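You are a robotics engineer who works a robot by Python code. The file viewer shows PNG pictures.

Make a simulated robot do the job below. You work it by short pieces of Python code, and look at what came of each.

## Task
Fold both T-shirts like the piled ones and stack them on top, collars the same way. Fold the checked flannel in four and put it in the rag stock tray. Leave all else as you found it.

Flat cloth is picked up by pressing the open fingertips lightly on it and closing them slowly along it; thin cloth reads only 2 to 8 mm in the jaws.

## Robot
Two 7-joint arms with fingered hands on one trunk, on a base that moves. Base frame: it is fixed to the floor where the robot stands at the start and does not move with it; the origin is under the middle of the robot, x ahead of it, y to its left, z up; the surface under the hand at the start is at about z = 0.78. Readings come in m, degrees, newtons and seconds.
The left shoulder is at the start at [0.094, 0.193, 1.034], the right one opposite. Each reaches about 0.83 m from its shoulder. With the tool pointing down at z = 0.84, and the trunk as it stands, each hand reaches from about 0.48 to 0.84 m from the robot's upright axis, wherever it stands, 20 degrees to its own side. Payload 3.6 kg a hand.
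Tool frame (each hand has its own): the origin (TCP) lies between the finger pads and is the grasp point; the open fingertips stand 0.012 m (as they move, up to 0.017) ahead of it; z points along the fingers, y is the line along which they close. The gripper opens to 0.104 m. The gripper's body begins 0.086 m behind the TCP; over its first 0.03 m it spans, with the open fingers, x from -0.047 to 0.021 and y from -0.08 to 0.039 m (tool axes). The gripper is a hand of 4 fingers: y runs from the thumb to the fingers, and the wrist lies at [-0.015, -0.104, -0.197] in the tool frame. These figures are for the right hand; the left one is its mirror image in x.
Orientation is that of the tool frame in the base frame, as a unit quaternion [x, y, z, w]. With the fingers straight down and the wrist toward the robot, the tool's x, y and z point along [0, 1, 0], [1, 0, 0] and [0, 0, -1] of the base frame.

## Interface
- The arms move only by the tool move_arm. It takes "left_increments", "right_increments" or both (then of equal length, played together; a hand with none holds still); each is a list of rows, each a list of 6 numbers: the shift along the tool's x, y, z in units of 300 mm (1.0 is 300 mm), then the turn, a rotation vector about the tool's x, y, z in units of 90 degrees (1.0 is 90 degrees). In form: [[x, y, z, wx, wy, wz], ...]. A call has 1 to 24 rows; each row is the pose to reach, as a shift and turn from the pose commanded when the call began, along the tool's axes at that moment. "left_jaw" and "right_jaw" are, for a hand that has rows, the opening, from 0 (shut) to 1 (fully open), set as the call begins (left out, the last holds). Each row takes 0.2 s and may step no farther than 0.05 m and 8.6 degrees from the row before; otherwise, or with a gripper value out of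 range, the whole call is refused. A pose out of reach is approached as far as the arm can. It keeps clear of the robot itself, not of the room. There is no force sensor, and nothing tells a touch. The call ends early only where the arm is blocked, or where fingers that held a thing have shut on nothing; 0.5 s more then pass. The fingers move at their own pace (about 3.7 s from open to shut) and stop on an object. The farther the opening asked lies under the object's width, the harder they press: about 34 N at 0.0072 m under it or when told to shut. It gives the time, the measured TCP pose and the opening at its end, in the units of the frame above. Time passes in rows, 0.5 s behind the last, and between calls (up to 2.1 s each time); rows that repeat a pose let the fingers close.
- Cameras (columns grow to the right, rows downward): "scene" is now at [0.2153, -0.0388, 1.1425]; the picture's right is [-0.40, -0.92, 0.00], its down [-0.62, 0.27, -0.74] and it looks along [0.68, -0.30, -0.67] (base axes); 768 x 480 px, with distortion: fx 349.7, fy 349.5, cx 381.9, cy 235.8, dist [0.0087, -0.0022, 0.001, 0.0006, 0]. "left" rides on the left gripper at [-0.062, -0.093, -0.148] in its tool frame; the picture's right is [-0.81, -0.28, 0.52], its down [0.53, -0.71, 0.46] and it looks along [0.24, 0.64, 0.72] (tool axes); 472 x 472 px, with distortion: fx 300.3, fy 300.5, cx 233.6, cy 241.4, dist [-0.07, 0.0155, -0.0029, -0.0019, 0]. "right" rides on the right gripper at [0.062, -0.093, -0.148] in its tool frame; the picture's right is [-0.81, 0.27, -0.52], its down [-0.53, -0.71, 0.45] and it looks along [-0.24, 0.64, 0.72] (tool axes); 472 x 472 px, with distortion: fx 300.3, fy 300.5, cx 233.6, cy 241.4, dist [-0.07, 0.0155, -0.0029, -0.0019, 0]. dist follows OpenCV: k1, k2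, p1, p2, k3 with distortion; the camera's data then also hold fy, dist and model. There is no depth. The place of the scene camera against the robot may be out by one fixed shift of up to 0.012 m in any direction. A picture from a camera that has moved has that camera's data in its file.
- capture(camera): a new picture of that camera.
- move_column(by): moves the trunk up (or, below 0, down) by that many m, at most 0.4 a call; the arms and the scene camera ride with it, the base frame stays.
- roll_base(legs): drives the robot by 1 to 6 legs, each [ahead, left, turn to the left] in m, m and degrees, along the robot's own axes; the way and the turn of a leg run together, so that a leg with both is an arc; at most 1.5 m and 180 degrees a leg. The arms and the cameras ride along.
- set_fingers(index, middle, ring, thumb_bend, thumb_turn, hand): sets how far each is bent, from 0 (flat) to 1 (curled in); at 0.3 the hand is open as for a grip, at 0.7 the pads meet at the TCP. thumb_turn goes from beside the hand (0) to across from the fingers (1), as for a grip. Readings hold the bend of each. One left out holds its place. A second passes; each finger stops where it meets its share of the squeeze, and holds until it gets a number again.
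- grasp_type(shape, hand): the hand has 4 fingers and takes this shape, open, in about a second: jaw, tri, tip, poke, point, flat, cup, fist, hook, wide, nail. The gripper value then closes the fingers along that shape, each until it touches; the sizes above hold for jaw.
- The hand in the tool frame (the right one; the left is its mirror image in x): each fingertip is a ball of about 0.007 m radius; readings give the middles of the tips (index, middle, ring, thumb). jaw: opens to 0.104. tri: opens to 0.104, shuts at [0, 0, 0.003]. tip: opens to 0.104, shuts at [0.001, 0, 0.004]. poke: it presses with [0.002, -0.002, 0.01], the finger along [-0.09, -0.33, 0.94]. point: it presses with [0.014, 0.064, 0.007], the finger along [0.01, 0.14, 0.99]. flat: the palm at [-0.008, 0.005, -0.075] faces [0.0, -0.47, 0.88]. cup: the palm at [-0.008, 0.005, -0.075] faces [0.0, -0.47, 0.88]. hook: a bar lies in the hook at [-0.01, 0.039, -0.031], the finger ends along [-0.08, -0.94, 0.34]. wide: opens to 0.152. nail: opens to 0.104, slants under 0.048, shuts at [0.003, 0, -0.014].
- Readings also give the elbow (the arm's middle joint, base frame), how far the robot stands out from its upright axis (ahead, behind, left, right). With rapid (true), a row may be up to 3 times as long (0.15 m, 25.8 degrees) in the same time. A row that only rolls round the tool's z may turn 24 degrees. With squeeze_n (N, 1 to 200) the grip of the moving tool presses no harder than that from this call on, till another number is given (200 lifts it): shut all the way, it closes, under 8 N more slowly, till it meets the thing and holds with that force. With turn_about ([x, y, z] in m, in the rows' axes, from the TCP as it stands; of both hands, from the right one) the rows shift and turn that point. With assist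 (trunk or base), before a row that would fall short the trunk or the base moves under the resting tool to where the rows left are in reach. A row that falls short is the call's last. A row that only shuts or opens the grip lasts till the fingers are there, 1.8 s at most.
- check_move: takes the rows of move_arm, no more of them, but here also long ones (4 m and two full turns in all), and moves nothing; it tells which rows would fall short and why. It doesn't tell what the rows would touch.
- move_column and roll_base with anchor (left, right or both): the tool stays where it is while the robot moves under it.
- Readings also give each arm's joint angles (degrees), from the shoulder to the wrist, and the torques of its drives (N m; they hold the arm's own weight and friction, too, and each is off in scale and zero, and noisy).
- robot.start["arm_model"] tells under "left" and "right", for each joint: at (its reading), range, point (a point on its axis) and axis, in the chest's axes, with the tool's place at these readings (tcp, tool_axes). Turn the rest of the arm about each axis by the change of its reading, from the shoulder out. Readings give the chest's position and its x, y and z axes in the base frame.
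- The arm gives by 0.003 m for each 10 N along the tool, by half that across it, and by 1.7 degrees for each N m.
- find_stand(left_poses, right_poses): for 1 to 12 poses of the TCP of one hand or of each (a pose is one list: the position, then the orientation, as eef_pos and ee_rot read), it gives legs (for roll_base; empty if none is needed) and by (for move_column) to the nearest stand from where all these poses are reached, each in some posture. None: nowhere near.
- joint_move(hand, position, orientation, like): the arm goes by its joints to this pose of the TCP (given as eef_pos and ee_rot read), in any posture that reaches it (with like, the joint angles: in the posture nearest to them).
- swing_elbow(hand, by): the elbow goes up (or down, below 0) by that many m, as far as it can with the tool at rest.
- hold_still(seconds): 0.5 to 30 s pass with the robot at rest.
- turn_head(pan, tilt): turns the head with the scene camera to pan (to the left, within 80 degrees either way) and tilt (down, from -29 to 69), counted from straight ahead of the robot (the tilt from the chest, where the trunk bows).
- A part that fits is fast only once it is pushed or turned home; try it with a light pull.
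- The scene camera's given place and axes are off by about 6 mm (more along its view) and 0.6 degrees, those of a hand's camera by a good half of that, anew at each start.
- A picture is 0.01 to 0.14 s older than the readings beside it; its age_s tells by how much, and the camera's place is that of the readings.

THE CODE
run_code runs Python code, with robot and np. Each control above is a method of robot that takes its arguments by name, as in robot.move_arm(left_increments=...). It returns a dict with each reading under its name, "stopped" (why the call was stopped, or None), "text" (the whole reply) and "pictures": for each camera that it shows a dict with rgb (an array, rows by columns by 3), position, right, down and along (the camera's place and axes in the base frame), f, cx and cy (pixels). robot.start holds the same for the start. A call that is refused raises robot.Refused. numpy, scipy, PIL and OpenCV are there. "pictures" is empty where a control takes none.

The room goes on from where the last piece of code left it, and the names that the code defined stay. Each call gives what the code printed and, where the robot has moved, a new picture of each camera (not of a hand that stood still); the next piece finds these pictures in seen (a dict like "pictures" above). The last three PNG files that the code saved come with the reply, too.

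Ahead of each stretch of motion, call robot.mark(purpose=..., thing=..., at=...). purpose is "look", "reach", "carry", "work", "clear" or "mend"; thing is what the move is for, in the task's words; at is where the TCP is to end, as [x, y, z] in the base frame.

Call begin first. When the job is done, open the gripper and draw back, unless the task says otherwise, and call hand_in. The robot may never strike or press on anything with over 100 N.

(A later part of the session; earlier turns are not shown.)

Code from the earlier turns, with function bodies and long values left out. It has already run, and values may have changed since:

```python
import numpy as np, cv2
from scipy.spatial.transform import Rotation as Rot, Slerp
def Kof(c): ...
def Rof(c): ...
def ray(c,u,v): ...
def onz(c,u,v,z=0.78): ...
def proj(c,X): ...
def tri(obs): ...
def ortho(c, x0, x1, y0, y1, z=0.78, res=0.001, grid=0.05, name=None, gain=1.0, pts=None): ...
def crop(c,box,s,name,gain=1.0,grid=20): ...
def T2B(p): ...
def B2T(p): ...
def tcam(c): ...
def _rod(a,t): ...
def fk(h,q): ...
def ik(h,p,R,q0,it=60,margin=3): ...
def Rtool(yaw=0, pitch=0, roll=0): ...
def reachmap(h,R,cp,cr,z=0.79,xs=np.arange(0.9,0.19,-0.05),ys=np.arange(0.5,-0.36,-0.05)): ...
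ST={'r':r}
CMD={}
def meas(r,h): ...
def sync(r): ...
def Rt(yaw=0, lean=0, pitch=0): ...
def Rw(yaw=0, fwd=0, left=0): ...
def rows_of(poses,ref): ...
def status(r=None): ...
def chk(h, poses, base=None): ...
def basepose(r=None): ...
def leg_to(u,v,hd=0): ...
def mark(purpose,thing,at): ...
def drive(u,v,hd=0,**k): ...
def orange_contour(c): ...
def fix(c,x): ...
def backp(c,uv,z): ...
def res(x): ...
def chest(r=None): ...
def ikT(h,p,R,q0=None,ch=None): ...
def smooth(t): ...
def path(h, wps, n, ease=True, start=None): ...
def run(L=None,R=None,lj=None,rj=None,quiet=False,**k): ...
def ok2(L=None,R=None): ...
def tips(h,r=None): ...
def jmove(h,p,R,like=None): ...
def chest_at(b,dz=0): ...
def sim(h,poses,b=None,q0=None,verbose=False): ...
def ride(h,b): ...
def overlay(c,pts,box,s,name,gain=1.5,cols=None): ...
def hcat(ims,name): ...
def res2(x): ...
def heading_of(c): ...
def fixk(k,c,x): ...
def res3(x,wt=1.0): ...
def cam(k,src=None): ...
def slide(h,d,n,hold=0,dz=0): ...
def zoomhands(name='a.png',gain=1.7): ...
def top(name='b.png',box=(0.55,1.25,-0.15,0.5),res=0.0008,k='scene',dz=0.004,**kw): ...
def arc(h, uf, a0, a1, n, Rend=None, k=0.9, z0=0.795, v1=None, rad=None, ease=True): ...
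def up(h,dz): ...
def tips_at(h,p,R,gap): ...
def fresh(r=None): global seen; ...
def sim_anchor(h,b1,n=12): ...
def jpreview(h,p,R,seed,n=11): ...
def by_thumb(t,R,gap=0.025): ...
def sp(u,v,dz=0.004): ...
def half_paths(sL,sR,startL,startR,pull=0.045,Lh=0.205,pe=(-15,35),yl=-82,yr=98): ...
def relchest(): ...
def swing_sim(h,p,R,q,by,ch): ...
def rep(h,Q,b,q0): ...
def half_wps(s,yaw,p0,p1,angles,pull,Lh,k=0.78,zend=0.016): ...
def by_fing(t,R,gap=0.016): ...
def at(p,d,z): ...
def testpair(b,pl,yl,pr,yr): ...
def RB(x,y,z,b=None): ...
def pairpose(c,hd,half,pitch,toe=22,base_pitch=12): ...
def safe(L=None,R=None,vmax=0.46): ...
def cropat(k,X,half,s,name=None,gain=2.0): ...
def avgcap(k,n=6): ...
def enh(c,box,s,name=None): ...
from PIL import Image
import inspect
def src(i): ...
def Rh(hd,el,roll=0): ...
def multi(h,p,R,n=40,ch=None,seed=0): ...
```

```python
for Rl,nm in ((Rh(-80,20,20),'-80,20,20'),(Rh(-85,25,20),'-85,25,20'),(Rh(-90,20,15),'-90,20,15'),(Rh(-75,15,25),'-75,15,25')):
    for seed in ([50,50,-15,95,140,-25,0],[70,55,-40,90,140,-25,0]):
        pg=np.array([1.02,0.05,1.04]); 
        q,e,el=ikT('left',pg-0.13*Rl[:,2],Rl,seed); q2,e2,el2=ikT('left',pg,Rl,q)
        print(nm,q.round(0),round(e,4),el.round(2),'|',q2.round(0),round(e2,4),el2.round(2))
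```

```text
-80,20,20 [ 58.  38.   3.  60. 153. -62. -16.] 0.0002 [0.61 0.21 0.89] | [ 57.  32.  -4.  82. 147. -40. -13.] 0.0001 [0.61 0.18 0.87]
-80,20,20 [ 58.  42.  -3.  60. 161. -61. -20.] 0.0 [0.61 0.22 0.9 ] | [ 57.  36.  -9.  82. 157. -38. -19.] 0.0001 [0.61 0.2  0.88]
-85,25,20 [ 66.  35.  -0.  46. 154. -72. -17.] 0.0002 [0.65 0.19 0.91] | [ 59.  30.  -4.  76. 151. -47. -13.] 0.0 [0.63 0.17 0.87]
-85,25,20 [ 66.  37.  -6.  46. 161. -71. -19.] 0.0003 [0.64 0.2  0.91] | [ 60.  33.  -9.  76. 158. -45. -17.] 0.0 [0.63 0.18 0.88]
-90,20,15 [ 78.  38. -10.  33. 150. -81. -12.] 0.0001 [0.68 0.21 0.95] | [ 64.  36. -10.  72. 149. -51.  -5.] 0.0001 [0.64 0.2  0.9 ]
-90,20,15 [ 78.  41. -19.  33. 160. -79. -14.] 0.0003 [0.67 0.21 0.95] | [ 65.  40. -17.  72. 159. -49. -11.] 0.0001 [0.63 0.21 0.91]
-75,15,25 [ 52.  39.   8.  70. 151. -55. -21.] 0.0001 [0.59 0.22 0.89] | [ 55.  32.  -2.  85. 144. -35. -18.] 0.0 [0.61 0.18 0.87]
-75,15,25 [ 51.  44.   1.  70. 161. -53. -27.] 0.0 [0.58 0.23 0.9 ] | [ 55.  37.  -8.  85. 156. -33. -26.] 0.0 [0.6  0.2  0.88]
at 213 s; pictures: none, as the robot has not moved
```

```python
ch=chest_at(basepose(),0.12)
for Rl,nm in ((Rh(-80,20,20),'-80,20,20'),(Rh(-75,15,25),'-75,15,25'),(Rh(-80,12,20),'-80,12,20')):
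    for seed in ([50,50,-15,95,140,-25,0],[70,55,-40,90,140,-25,0]):
        pg=np.array([0.99,0.02,1.055]); 
        q,e,el=ikT('left',pg-0.13*Rl[:,2],Rl,seed,ch); q2,e2,el2=ikT('left',pg,Rl,q,ch)
        print(nm,q.round(0),round(e,4),el.round(2),'|',q2.round(0),round(e2,4),el2.round(2))
# path by rows with elbow going down first
Rl=Rh(-78,16,22); pre=np.array([0.955,0.15,0.90])
q1=jpreview('left',pre,Rl,[50,45,-5,70,150,-50,-15])
```

```text
-80,20,20 [ 52.  31.   5.  53. 153. -71. -28.] 0.0001 [0.59 0.18 0.98] | [ 48.  23.  -0.  77. 148. -49. -26.] 0.0002 [0.58 0.14 0.95]
-80,20,20 [ 52.  34.  -2.  53. 161. -70. -31.] 0.0 [0.59 0.19 0.99] | [ 48.  28.  -6.  77. 157. -46. -31.] 0.0002 [0.58 0.16 0.96]
-75,15,25 [ 45.  31.  10.  65. 151. -64. -32.] 0.0003 [0.56 0.18 0.97] | [ 46.  22.   2.  82. 144. -45. -32.] 0.0 [0.57 0.14 0.95]
-75,15,25 [ 44.  36.   2.  65. 161. -62. -38.] 0.0002 [0.56 0.2  0.98] | [ 46.  28.  -5.  82. 156. -42. -39.] 0.0001 [0.57 0.16 0.96]
-80,12,20 [ 50.  36.   4.  61. 150. -66. -26.] 0.0002 [0.58 0.2  0.99] | [ 48.  29.  -3.  81. 144. -45. -23.] 0.0001 [0.58 0.17 0.96]
-80,12,20 [ 50.  41.  -5.  60. 161. -64. -31.] 0.0001 [0.58 0.22 1.  ] | [ 48.  35. -11.  81. 157. -42. -31.] 0.0001 [0.58 0.19 0.98]
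target q [ 46.  35.   4.  61. 156. -66. -31.] err 0.0001 elbow [0.57 0.2  0.86]
[0.88  0.241 1.1  ] [ 0.37 -0.52 -0.77] [0.51 0.33 1.11]
[0.903 0.211 1.106] [ 0.31 -0.56 -0.76] [0.54 0.33 1.11]
[0.924 0.178 1.106] [ 0.25 -0.62 -0.74] [0.57 0.32 1.11]
[0.942 0.147 1.099] [ 0.18 -0.7  -0.69] [0.59 0.31 1.09]
[0.956 0.119 1.089] [ 0.11 -0.78 -0.62] [0.61 0.3  1.07]
[0.967 0.099 1.074] [ 0.05 -0.86 -0.51] [0.63 0.28 1.04]
[0.974 0.088 1.054] [ 0.01 -0.92 -0.38] [0.64 0.27 1.  ]
[0.979 0.088 1.028] [-0.01 -0.98 -0.22] [0.63 0.25 0.97]
[0.979 0.099 0.995] [ 0.02 -1.   -0.05] [0.62 0.24 0.93]
[0.972 0.12  0.952] [ 0.09 -0.99  0.12] [0.6  0.22 0.89]
[0.955 0.15  0.9  ] [ 0.2  -0.94  0.28] [0.57 0.2  0.86]
at 213 s; pictures: none, as the robot has not moved
```

```python
mark('reach','teal T-shirt, shoulder',[0.95,0.17,1.02])
r=robot.move_column(by=0.12); sync(r); CP0,CR0=relchest(); status(r)
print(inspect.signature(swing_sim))
Rl=Rh(-78,16,22); pre=np.array([0.955,0.17,1.01])
Lp=path('left',[([0.93,0.21,1.10],Rh(-85,-15,35)),(pre,Rl)],16)
rep('left',Lp,None,None)
for d in (-0.06,-0.1,-0.14):
    q=swing_sim('left',d); 
    try: rep('left',Lp,None,q)
    except Exception as e: print(q,e)
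```

```text
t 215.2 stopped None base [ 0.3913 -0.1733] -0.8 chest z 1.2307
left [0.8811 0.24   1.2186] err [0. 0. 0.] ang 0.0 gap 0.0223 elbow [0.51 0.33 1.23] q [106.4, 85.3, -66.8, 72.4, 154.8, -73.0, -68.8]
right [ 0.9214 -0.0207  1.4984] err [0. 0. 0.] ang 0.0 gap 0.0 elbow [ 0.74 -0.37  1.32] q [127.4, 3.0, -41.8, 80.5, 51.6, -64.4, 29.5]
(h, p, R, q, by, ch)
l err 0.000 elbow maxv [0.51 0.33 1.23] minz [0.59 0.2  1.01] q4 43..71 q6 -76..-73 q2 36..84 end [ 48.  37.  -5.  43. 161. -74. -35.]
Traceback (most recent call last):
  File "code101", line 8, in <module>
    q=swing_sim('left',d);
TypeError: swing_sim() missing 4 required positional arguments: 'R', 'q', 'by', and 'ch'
at 215 s; pictures: scene, right, left
```

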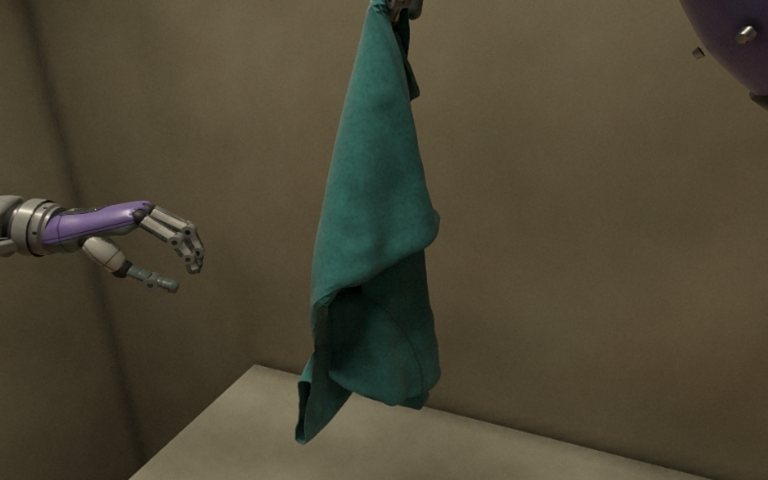

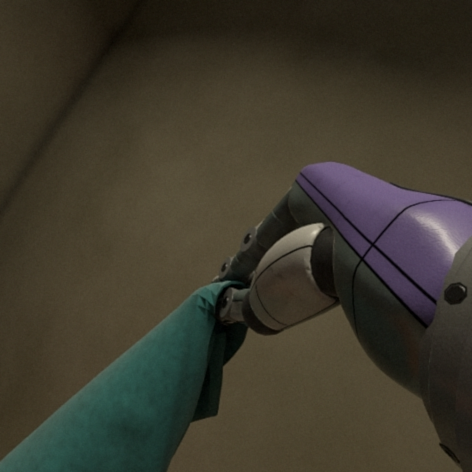

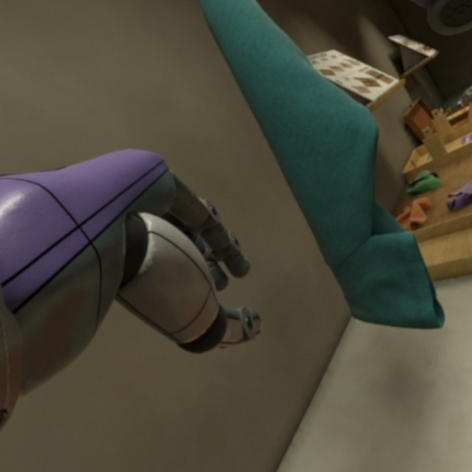

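```python
Lp=path('left',[([0.925,0.215,1.10],Rh(-85,-15,35)),([0.945,0.16,1.01],Rl)],16)
Rp=path('right',[([0.921,-0.02,1.498],Rt(22,0,50))],16)
rep('right',Rp,None,None)
if safe(Lp,Rp):
    run(Lp,Rp,lj=0.4)
    r=robot.turn_head(pan=22,tilt=30); ST['r']=r
```

```text
r err 0.000 elbow maxv [ 0.73 -0.33  1.36] minz [ 0.74 -0.37  1.32] q4 80..82 q6 -81..-64 q2 -2..2 end [135.  -2. -50.  81.  32. -81.  50.]
t 221.1 stopped None base [ 0.3913 -0.1733] -0.8 chest z 1.2303
left [0.9438 0.1586 1.0124] err [-0.0012 -0.0014  0.0024] ang 0.4 gap 0.0406 elbow [0.57 0.2  0.99] q [42.3, 35.6, -0.4, 51.8, 158.3, -70.2, -33.2]
right [ 0.9188 -0.0198  1.5   ] err [-0.0022  0.0002  0.002 ] ang 0.4 gap 0.0 elbow [ 0.72 -0.34  1.37] q [137.2, -1.0, -53.2, 80.9, 35.3, -80.0, 52.1]
at 222 s; pictures: scene, right, left
```

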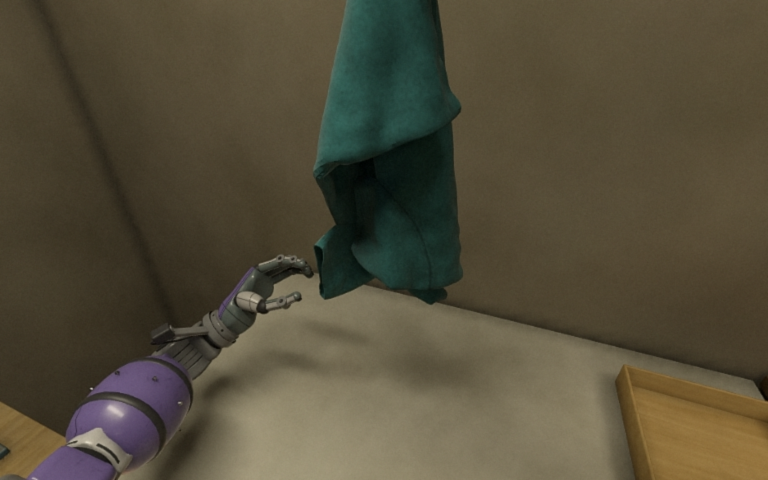

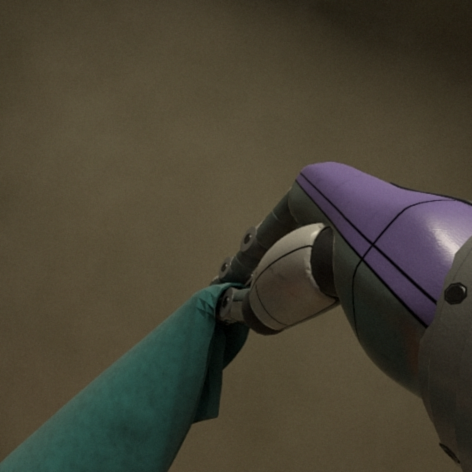

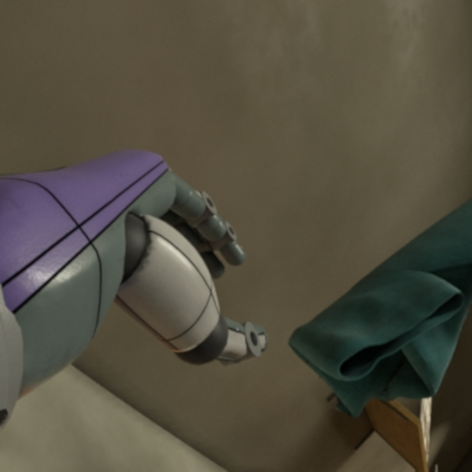

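```python
fresh()
A={k:avgcap(k,8) for k in ('scene','left')}
enh(A['scene'],(270,130,490,330),5,'a.png')
enh(A['left'],(250,180,472,440),4,'b.png')
for k in ('scene','left'): print(k,np.round(cam(k)['position'],3))
```

```text
scene [ 0.574 -0.133  1.363]
left [0.809 0.278 0.992]
at 222 s; pictures: a.png, b.png
```

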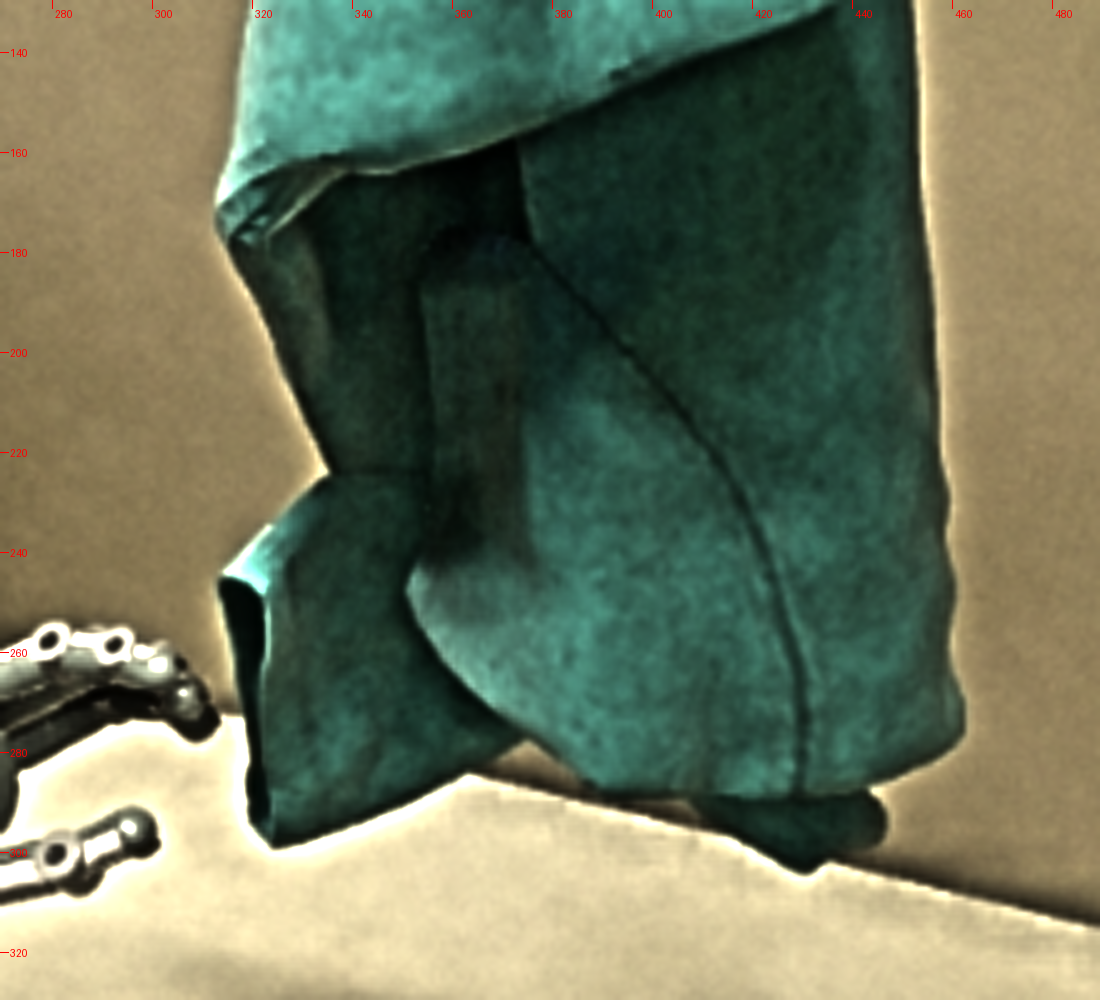

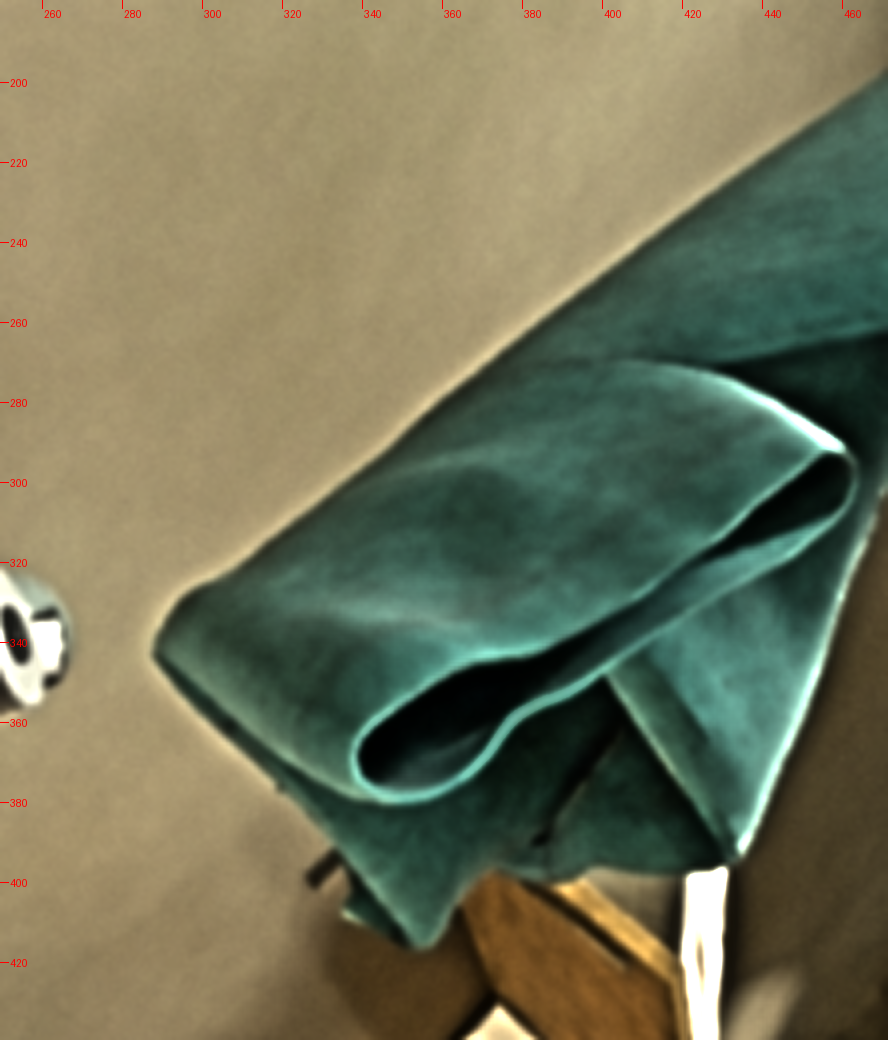

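```python
cs,cl=cam('scene'),cam('left')
def epi(c1,p1,c2,ds):
    for d in ds:
        X=np.array(c1['position'])+ray(c1,*p1)*d; print('  ',d,X.round(3),proj(c2,X).round(0)[0])
for n,a,b in [('cuff top',(324,299),(343,378)),('cuff under',(315,245),(462,295)),('lobe',(431,304),(355,416)),('B corner',(388,287),(435,394)),('B corner2',(351,247),(435,394)),('armpit',(336,224),(408,270))]:
    X,e=tri([(cs,*a),(cl,*b)]); print(n,X.round(3),e)
print('curl'); epi(cl,(288,343),cs,(0.24,0.26,0.28,0.30,0.32,0.34))
print('lobe'); epi(cl,(355,416),cs,(0.30,0.33,0.36,0.39))
print('Bc'); epi(cl,(435,394),cs,(0.26,0.28,0.30,0.33,0.36))
print('edge'); epi(cl,(320,378),cs,(0.28,0.30,0.33,0.36))
```

```text
cuff top [0.9   0.083 1.034] [0.0, 0.0]
cuff under [0.883 0.076 1.135] [0.0003, 0.0003]
lobe [ 0.932 -0.063  1.044] [0.0001, 0.0001]
B corner [ 0.882 -0.02   1.098] [0.0, 0.0]
B corner2 [0.886 0.023 1.11 ] [0.0284, 0.0284]
armpit [0.929 0.07  1.142] [0.0009, 0.0009]
curl
   0.24 [0.947 0.085 1.026] [339. 284.]
   0.26 [0.959 0.068 1.028] [351. 280.]
   0.28 [0.97  0.052 1.031] [364. 277.]
   0.3 [0.982 0.036 1.034] [376. 273.]
   0.32 [0.993 0.02  1.037] [388. 270.]
   0.34 [1.005 0.004 1.04 ] [401. 267.]
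lobe
   0.3 [ 0.91  -0.001  1.034] [382. 309.]
   0.33 [ 0.92  -0.029  1.039] [404. 307.]
   0.36 [ 0.93  -0.057  1.043] [426. 304.]
   0.39 [ 0.94  -0.085  1.047] [449. 302.]
Bc
   0.26 [0.868 0.039 1.077] [339. 297.]
   0.28 [0.872 0.021 1.083] [354. 294.]
   0.3 [0.877 0.003 1.09 ] [369. 291.]
   0.33 [ 0.884 -0.025  1.1  ] [392. 286.]
   0.36 [ 0.89  -0.053  1.11 ] [417. 281.]
edge
   0.28 [0.937 0.032 1.032] [368. 292.]
   0.3 [0.947 0.015 1.035] [381. 290.]
   0.33 [ 0.96  -0.012  1.039] [401. 286.]
   0.36 [ 0.974 -0.038  1.043] [421. 282.]
at 222 s; pictures: none, as the robot has not moved
```

```python
Rg=Rh(-85,25,18)
Lp=path('left',[([0.962,0.09,1.0],Rh(-82,21,20)),([0.974,0.028,1.018],Rg)],10)
rep('left',Lp,None,None)
mark('reach','teal T-shirt, shoulder',[0.975,0.012,1.058])
if safe(Lp): run(Lp)
fresh()
A={k:avgcap(k,6) for k in ('scene','left')}
enh(A['scene'],(290,200,490,350),5,'a.png')
enh(A['left'],(160,180,420,440),4,'b.png')
```

```text
l err 0.000 elbow maxv [0.57 0.19 0.99] minz [0.59 0.14 0.97] q4 50..58 q6 -70..-61 q2 23..34 end [ 45.  24.  -7.  58. 157. -62. -30.]
t 224.6 stopped None base [ 0.3913 -0.1733] -0.8 chest z 1.2305
left [0.9727 0.0271 1.0204] err [-0.0013 -0.0009  0.0024] ang 0.3 gap 0.0406 elbow [0.59 0.11 0.96] q [44.7, 16.2, 6.6, 59.1, 140.6, -65.5, -22.6]
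right [ 0.9189 -0.0199  1.4997] err [-0.0021  0.0001  0.0017] ang 0.4 gap 0.0 elbow [ 0.72 -0.34  1.37] q [137.1, -0.9, -53.2, 80.9, 35.3, -79.9, 52.1]
at 225 s; pictures: scene, left, a.png, b.png
```

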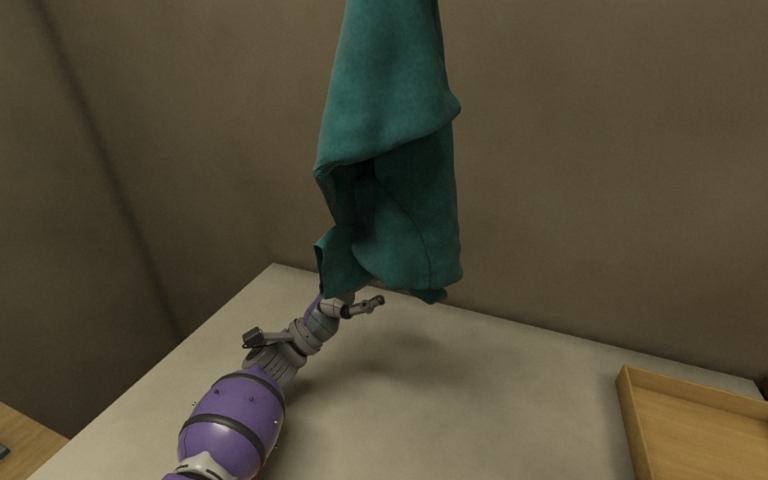

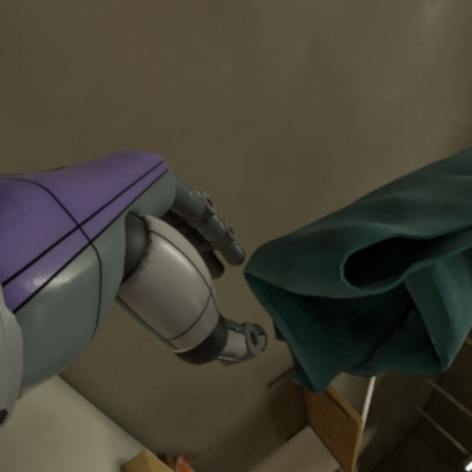

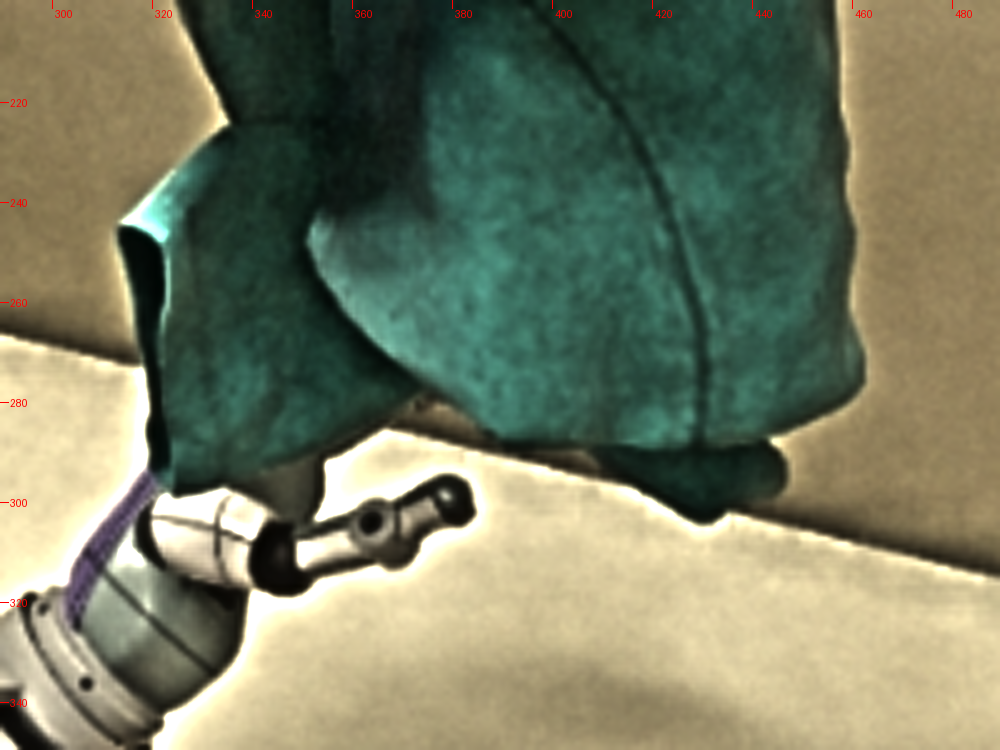

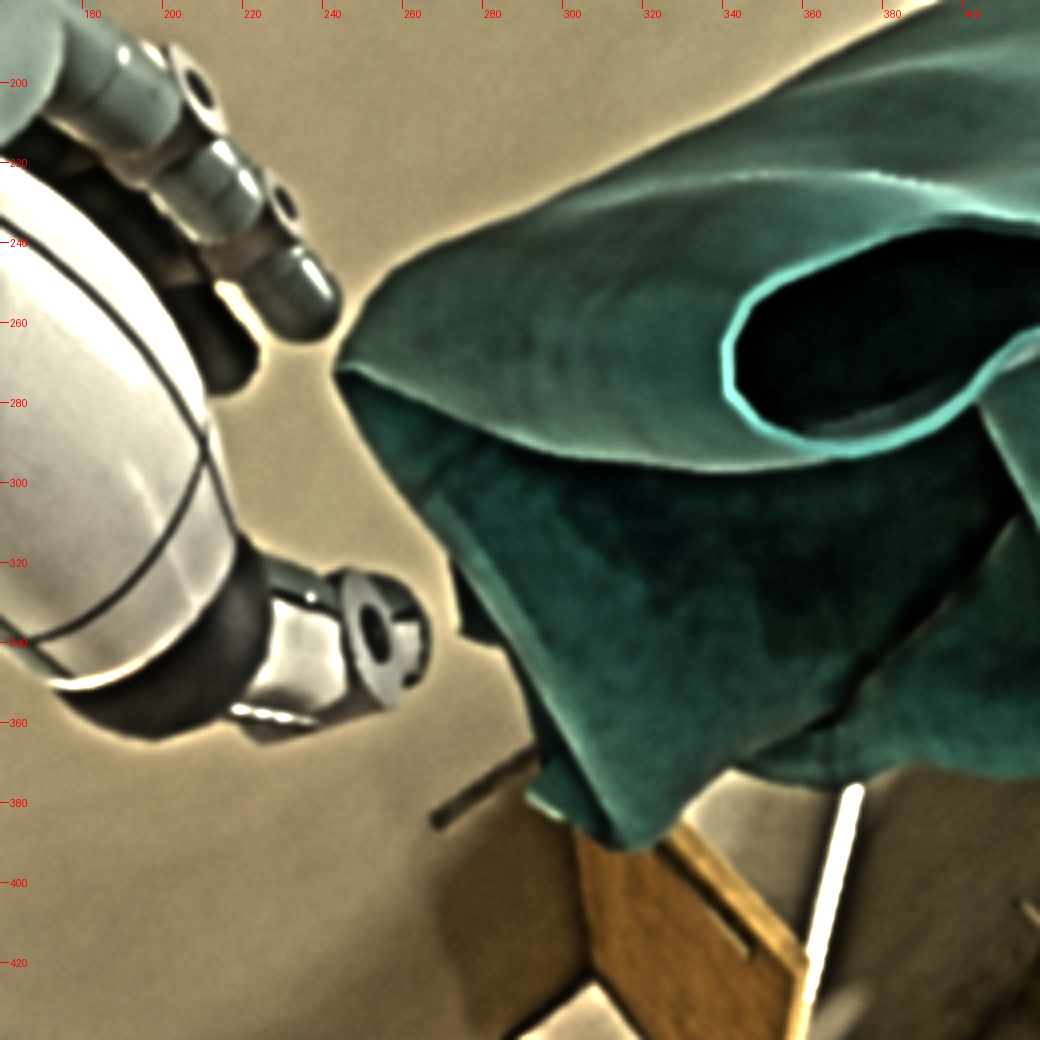

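```python
cl2=cam('left')
X,e=tri([(cl,288,343),(cl2,243,272)]); print('curl',X.round(3),e)
X,e=tri([(cl,355,416),(cl2,316,391)]); print('lobe',X.round(3),e)
X,e=tri([(cl,319,376),(cl2,275,338)]); print('behind',X.round(3),e)
for z in (1.035,1.038): print('seam?',onz(cl2,265,306,z).round(3))
epi(cl2,(265,306),cl,(0.2,0.22,0.24,0.26))
print(tips('left').round(3))
for d in ([0,-0.012,0.04],[0.002,-0.02,0.04]):
    T=tips_at('left',CMD['left'][0]+d,Rg,0.04); print(T.round(3), proj(cl2,T).round(0).tolist())
```

```text
curl [0.995 0.018 1.037] [0.0001, 0.0001]
lobe [ 0.935 -0.069  1.045] [0.0006, 0.0006]
behind [ 0.999 -0.081  1.051] [0.0004, 0.0004]
seam? [0.968 0.009 1.035]
seam? [ 0.974 -0.     1.038]
   0.2 [0.971 0.005 1.036] [307. 365.]
   0.22 [ 0.982 -0.01   1.041] [307. 362.]
   0.24 [ 0.994 -0.026  1.047] [307. 359.]
   0.26 [ 1.005 -0.041  1.052] [308. 356.]
[[0.998 0.032 1.035]
 [1.003 0.025 1.02 ]
 [1.009 0.022 1.005]
 [0.946 0.017 1.013]]
[[0.998 0.02  1.072]
 [1.003 0.014 1.058]
 [1.009 0.012 1.042]
 [0.949 0.008 1.052]] [[281.0, 244.0], [262.0, 256.0], [241.0, 265.0], [305.0, 311.0]]
[[ 1.     0.012  1.072]
 [ 1.005  0.006  1.058]
 [ 1.011  0.004  1.042]
 [ 0.951 -0.     1.052]] [[281.0, 251.0], [262.0, 262.0], [242.0, 271.0], [304.0, 317.0]]
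at 225 s; pictures: none, as the robot has not moved
```

```python
Lp=path('left',[([0.986,0.024,1.035],Rg),([0.987,0.021,1.058],Rg)],6)
if safe(Lp): run(Lp)
fresh(); a=enh(seen['left'],(160,180,400,420),3)
r=run([CMD['left']]*2,lj=0)
fresh(); b=enh(avgcap('left',4),(160,180,400,420),3); hcat([a,b],'a.png')
```

```text
t 226.1 stopped None base [ 0.3913 -0.1733] -0.8 chest z 1.2305
left [0.9861 0.0198 1.0611] err [-0.0009 -0.0012  0.0031] ang 0.3 gap 0.0406 elbow [0.6  0.11 0.96] q [45.9, 16.5, 5.7, 65.6, 138.6, -59.4, -17.3]
right [ 0.919  -0.0198  1.4997] err [-0.002   0.0002  0.0017] ang 0.4 gap 0.0 elbow [ 0.72 -0.34  1.37] q [137.1, -0.9, -53.2, 80.9, 35.3, -79.9, 52.1]
t 229.0 stopped None base [ 0.3913 -0.1733] -0.8 chest z 1.2305
left [0.9861 0.0199 1.0607] err [-0.0009 -0.0011  0.0027] ang 0.3 gap 0.0 elbow [0.6  0.11 0.96] q [45.9, 16.5, 5.7, 65.6, 138.7, -59.4, -17.4]
right [ 0.919  -0.0198  1.4997] err [-0.002   0.0002  0.0017] ang 0.4 gap 0.0 elbow [ 0.72 -0.34  1.37] q [137.1, -0.9, -53.2, 80.9, 35.3, -79.9, 52.1]
at 229 s; pictures: scene, left, a.png
```

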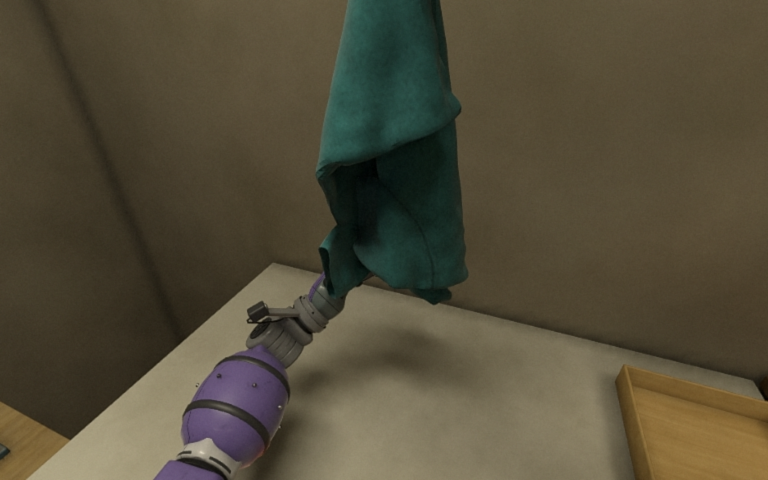

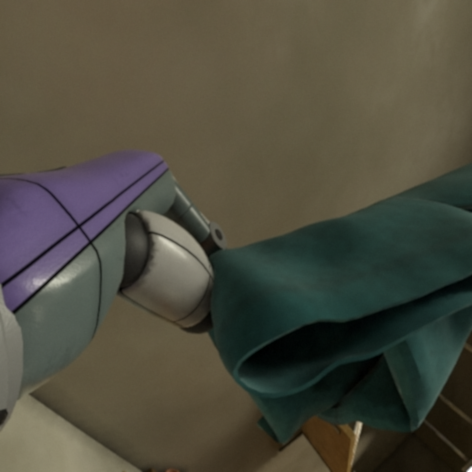

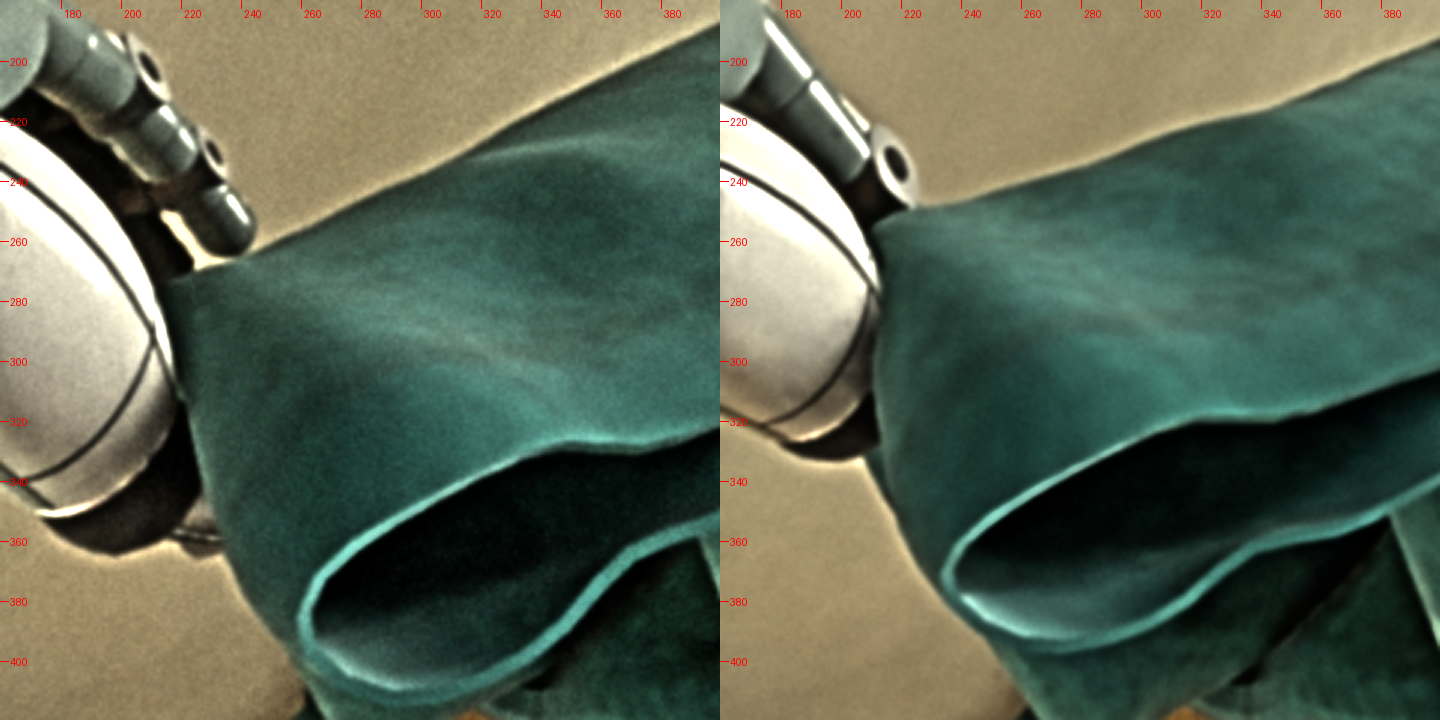

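```python
WL=[([0.99,0.14,1.11],Rh(-85,0,22)),([0.99,0.27,1.22],Rh(-80,-25,28)),([0.99,0.335,1.33],Rh(-75,-42,32))]
WR=[([0.94,-0.04,1.49],Rt(26,0,50)),([0.97,-0.08,1.43],Rt(32,0,50)),([0.99,-0.105,1.34],Rt(38,0,50))]
Lp=path('left',WL,22); Rp=path('right',WR,22)
print(np.round([np.linalg.norm(a[0]-b[0]) for a,b in zip(Lp,Rp)],3))
rep('left',Lp,None,None); rep('right',Rp,None,None)
mark('work','teal T-shirt, spread it',WL[-1][0])
if safe(Lp,Rp): run(Lp,Rp)
```

```text
[0.444 0.441 0.437 0.433 0.428 0.423 0.417 0.411 0.405 0.401 0.399 0.398 0.399 0.402 0.406 0.41  0.415 0.421 0.427 0.432 0.437 0.44 ]
l err 0.048 elbow maxv [0.66 0.26 1.25] minz [0.6  0.12 0.96] q4 5..64 q6 -95..-60 q2 18..50 end [135.  48. -12.   5.  68. -95. -32.]
r err 0.000 elbow maxv [ 0.73 -0.35  1.36] minz [ 0.74 -0.47  1.21] q4 81..100 q6 -78..-52 q2 0..22 end [108.  22. -52. 100.  42. -53.  38.]
left ik err [0.    0.    0.    0.    0.    0.    0.    0.    0.    0.    0.    0.    0.    0.    0.006 0.014 0.022 0.029 0.035 0.04  0.045 0.048]
left hand would fall short: row 15, 16, 17, 18, 19, 20, 21, 22 (row 15: the arm is stretched; short by 0.019 m and 3.0 degrees; no clear posture reaches the last pose from here; it does with the base 0.2 m ahead and 0.0 to the left; it does with the tool turned by [8.0, -19.0, 22.0] degrees about the base axes; with assist the robot looks for a place from which the rows are in reach)
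left fingertips at the last pose, as now bent (base frame): [[1.031, 0.142, 1.334], [1.039, 0.153, 1.322], [1.047, 0.166, 1.314], [1.026, 0.15, 1.325]]
right fingertips at the last pose, as now bent (base frame): [[0.955, -0.273, 1.342], [0.96, -0.292, 1.34], [0.965, -0.308, 1.34], [0.951, -0.285, 1.334]]
at 230 s; pictures: scene
```

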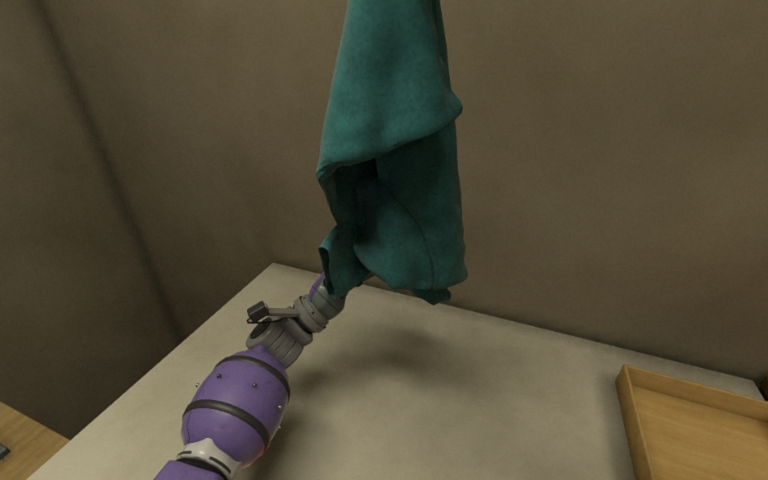

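```python
RLs=Rh(-90,-40,38); print(RLs.round(2))
WL=[([0.985,0.11,1.11],Rh(-85,0,24)),([0.98,0.19,1.22],Rh(-87,-22,32)),([0.97,0.235,1.33],RLs)]
WR=[([0.94,-0.08,1.48],Rt(26,0,50)),([0.96,-0.16,1.42],Rt(30,0,50)),([0.97,-0.205,1.34],Rt(32,0,50))]
Lp=path('left',WL,22); Rp=path('right',WR,22)
print(np.round([np.linalg.norm(a[0]-b[0]) for a,b in zip(Lp,Rp)],3))
rep('left',Lp,None,None); rep('right',Rp,None,None)
mark('work','teal T-shirt, spread it',WL[-1][0])
if safe(Lp,Rp): run(Lp,Rp)
```

```text
[[ 0.62  0.79  0.  ]
 [ 0.51 -0.4  -0.77]
 [-0.6   0.47 -0.64]]
[0.445 0.443 0.44  0.437 0.432 0.428 0.424 0.42  0.416 0.412 0.408 0.405 0.404 0.405 0.407 0.411 0.416 0.421 0.427 0.432 0.437 0.44 ]
l err 0.027 elbow maxv [0.65 0.25 1.14] minz [0.6  0.12 0.96] q4 5..65 q6 -105..-60 q2 17..49 end [ 132.   43.  -14.    5.   82. -106.  -36.]
r err 0.000 elbow maxv [ 0.73 -0.35  1.36] minz [ 0.71 -0.54  1.2 ] q4 81..111 q6 -79..-57 q2 0..36 end [104.  36. -45. 112.  45. -58.  38.]
left ik err [0.    0.    0.    0.    0.    0.    0.    0.    0.    0.    0.    0.    0.    0.    0.    0.    0.    0.005 0.012 0.019 0.024 0.027]
left hand would fall short: row 18, 19, 20, 21, 22 (row 18: the arm is stretched; short by 0.012 m and 2.0 degrees; no clear posture reaches the last pose from here; it does with the base 0.071 m ahead and 0.071 to the left; it does with the tool turned by [0.0, -19.0, 23.0] degrees about the base axes; with assist the robot looks for a place from which the rows are in reach)
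left fingertips at the last pose, as now bent (base frame): [[0.991, 0.048, 1.334], [1.003, 0.056, 1.323], [1.015, 0.065, 1.315], [0.989, 0.058, 1.325]]
right fingertips at the last pose, as now bent (base frame): [[0.919, -0.368, 1.342], [0.922, -0.388, 1.34], [0.925, -0.404, 1.34], [0.913, -0.379, 1.334]]
at 230 s; pictures: scene
```

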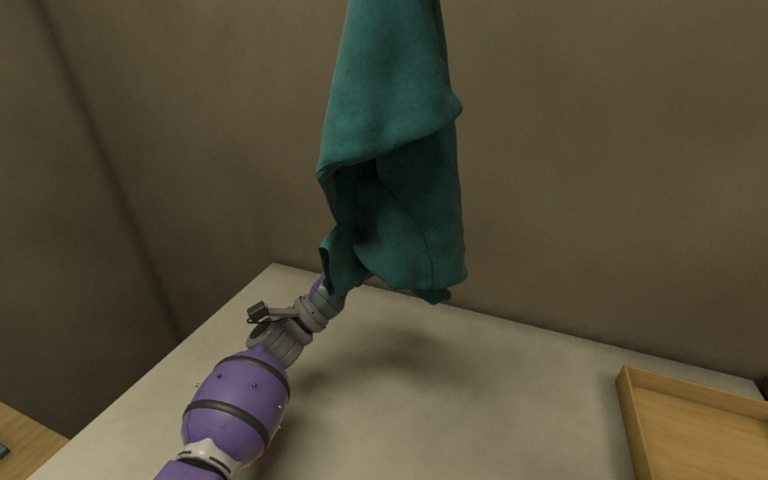

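```python
RLs=Rt(-10,0,35)@Rot.from_euler('y',-35,degrees=True).as_matrix()
if RLs[1,2]>0: RLs=Rt(-10,0,35)@Rot.from_euler('y',35,degrees=True).as_matrix()
print(RLs.round(2))
WL=[([0.985,0.12,1.11],Rh(-78,0,22)),([0.98,0.21,1.22],Rh(-66,-24,32)),([0.97,0.26,1.33],RLs)]
WR=[([0.94,-0.07,1.48],Rt(26,0,50)),([0.96,-0.14,1.42],Rt(30,0,50)),([0.97,-0.18,1.34],Rt(32,0,50))]
Lp=path('left',WL,22); Rp=path('right',WR,22)
print(np.round([np.linalg.norm(a[0]-b[0]) for a,b in zip(Lp,Rp)],3))
rep('left',Lp,None,None); rep('right',Rp,None,None)
mark('work','teal T-shirt, spread it',WL[-1][0])
if safe(Lp,Rp): run(Lp,Rp)
```

```text
[[ 0.47  0.81  0.36]
 [ 0.75 -0.14 -0.65]
 [-0.47  0.57 -0.67]]
[0.445 0.442 0.439 0.435 0.431 0.426 0.422 0.418 0.414 0.409 0.406 0.404 0.403 0.405 0.407 0.411 0.416 0.422 0.427 0.432 0.437 0.44 ]
l err 0.000 elbow maxv [0.59 0.29 1.14] minz [0.6  0.12 0.96] q4 50..76 q6 -82..-53 q2 17..61 end [105.  58. -19.  51. 102. -82. -17.]
r err 0.000 elbow maxv [ 0.73 -0.35  1.36] minz [ 0.72 -0.52  1.21] q4 81..111 q6 -79..-58 q2 0..32 end [105.  33. -47. 111.  42. -59.  41.]
t 234.5 stopped None base [ 0.3913 -0.1733] -0.8 chest z 1.2308
left [0.9692 0.2605 1.3319] err [-0.0008  0.0005  0.0019] ang 0.2 gap 0.0 elbow [0.63 0.28 1.23] q [105.1, 57.9, -17.7, 50.5, 101.7, -82.7, -17.2]
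right [ 0.9682 -0.1794  1.3418] err [-0.0018  0.0006  0.0018] ang 0.3 gap 0.0 elbow [ 0.72 -0.52  1.2 ] q [104.8, 32.4, -46.4, 111.3, 42.0, -59.7, 40.9]
at 234 s; pictures: scene, right, left
```

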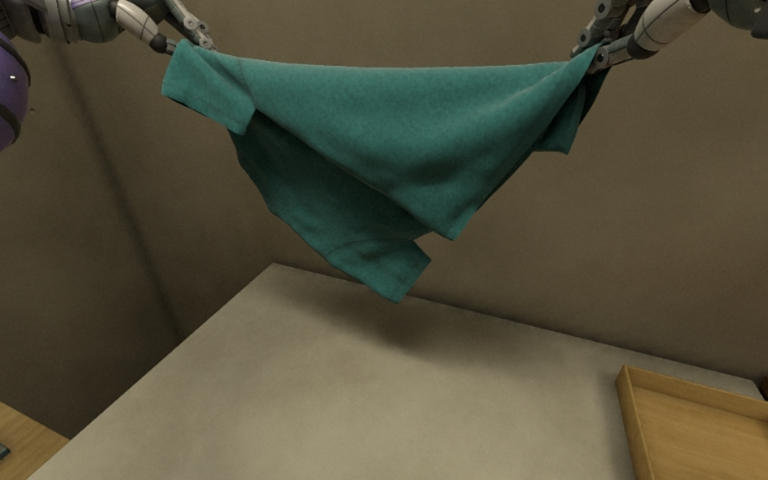

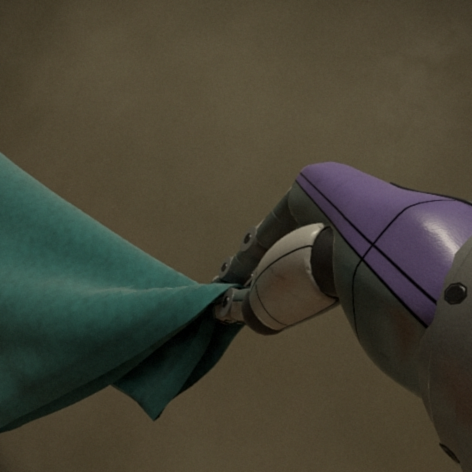

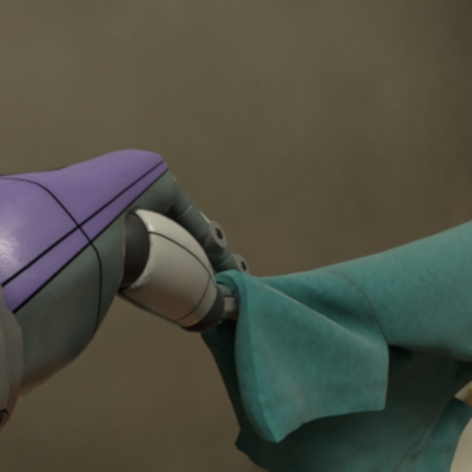

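```python
RL1=Rt(-5,0,52)@Rot.from_euler('y',25*np.sign((Rt(-10,0,35).T@RLs)[0,2]),degrees=True).as_matrix(); print(RL1.round(2))
Lp=path('left',[([0.96,0.14,1.47],RL1)],16)
Rp=path('right',[([0.975,-0.16,1.24],Rt(38,0,50)),([0.98,-0.07,1.13],Rt(45,0,50))],16)
print(np.round([np.linalg.norm(a[0]-b[0]) for a,b in zip(Lp,Rp)],3))
q=rep('left',Lp,None,None); q=rep('right',Rp,None,None)
Rp2=path('right',[([0.975,-0.075,1.125],Rt(45,0,50)),([0.91,-0.16,1.08],Rt(48,0,60))],10,start=Rp[-1]); rep('right',Rp2,None,q)
mark('work','teal T-shirt, hang it by the shoulder',Lp[-1][0])
if safe(Lp,Rp):
    run(Lp,Rp)
    mark('clear','teal T-shirt, let go of the hem',Rp2[-1][0])
    run(R=[CMD['right']]*2+Rp2,rj=0.4)
```

```text
[[ 0.41  0.61  0.67]
 [ 0.87 -0.05 -0.48]
 [-0.26  0.79 -0.56]]
[0.436 0.431 0.424 0.417 0.41  0.403 0.399 0.395 0.392 0.39  0.39  0.391 0.393 0.395 0.398 0.4  ]
l err 0.000 elbow maxv [0.62 0.28 1.22] minz [0.62 0.28 1.22] q4 52..86 q6 -81..-62 q2 57..59 end [109.  57. -22.  86.  82. -63.  13.]
r err 0.000 elbow maxv [ 0.7  -0.47  1.07] minz [ 0.7  -0.47  1.07] q4 104..114 q6 -58..-33 q2 23..34 end [ 80.  23. -56. 104.  23. -33.  36.]
r err 0.000 elbow maxv [ 0.7  -0.47  1.07] minz [ 0.59 -0.56  1.02] q4 105..119 q6 -33..-12 q2 23..40 end [ 56.  41. -47. 119.  14. -12.  38.]
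t 238.2 stopped None base [ 0.3913 -0.1733] -0.8 chest z 1.2306
left [0.9591 0.1402 1.4722] err [-0.0009  0.0002  0.0022] ang 0.6 gap 0.0 elbow [0.63 0.27 1.24] q [109.4, 57.3, -22.2, 85.9, 82.4, -62.3, 13.1]
right [ 0.9771 -0.0691  1.1314] err [-0.0029  0.0009  0.0014] ang 0.2 gap 0.0 elbow [ 0.7  -0.47  1.08] q [80.2, 23.4, -57.0, 105.0, 22.8, -33.5, 37.2]
t 241.7 stopped None base [ 0.3913 -0.1733] -0.8 chest z 1.2306
left [0.9591 0.1409 1.4718] err [-0.0009  0.0009  0.0018] ang 0.2 gap 0.0 elbow [0.63 0.27 1.24] q [109.7, 57.2, -22.3, 85.6, 82.5, -62.7, 12.6]
right [ 0.9074 -0.1594  1.0821] err [-0.0026  0.0006  0.0021] ang 0.4 gap 0.0415 elbow [ 0.6  -0.56  1.02] q [55.8, 40.9, -46.8, 120.0, 14.2, -12.8, 38.1]
at 242 s; pictures: scene, right, left
```

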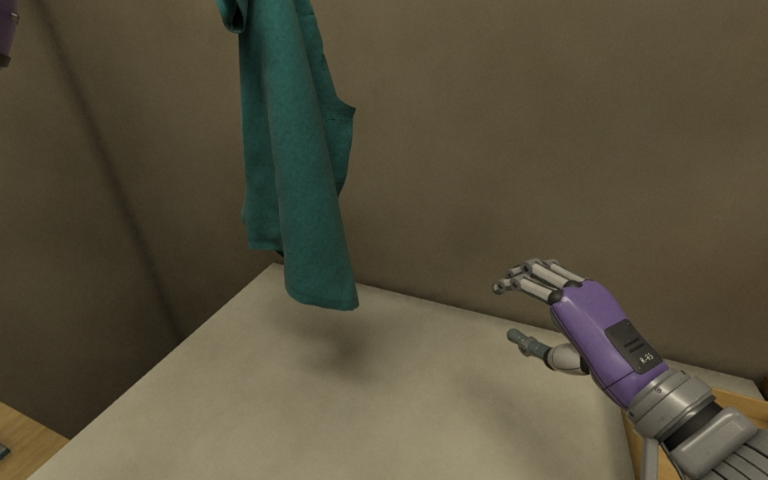

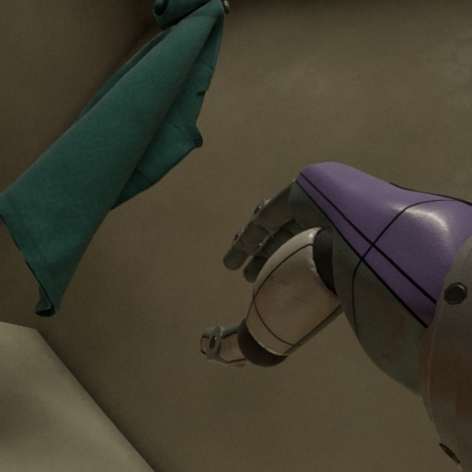

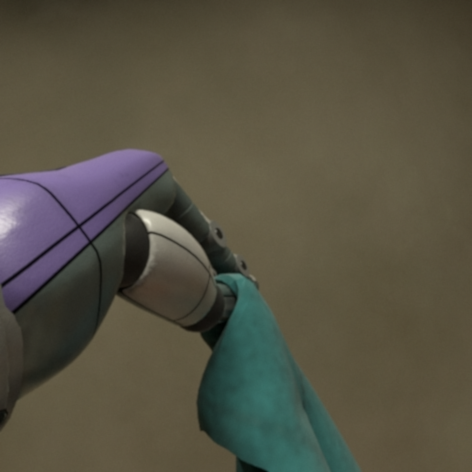

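```python
fresh(); 
A={k:avgcap(k,6) for k in ('scene','right')}
enh(A['scene'],(190,0,400,330),4,'a.png')
enh(A['right'],(0,0,260,360),3,'b.png')
fresh()
Image.fromarray(np.clip(seen['right']['rgb']*1.6,0,255).astype(np.uint8)).save('c.png')
for k in ('scene','right'): print(k,np.round(cam(k)['position'],3))
```

```text
scene [ 0.574 -0.133  1.364]
right [ 0.743 -0.25   1.075]
at 246 s; pictures: a.png, b.png, c.png
```

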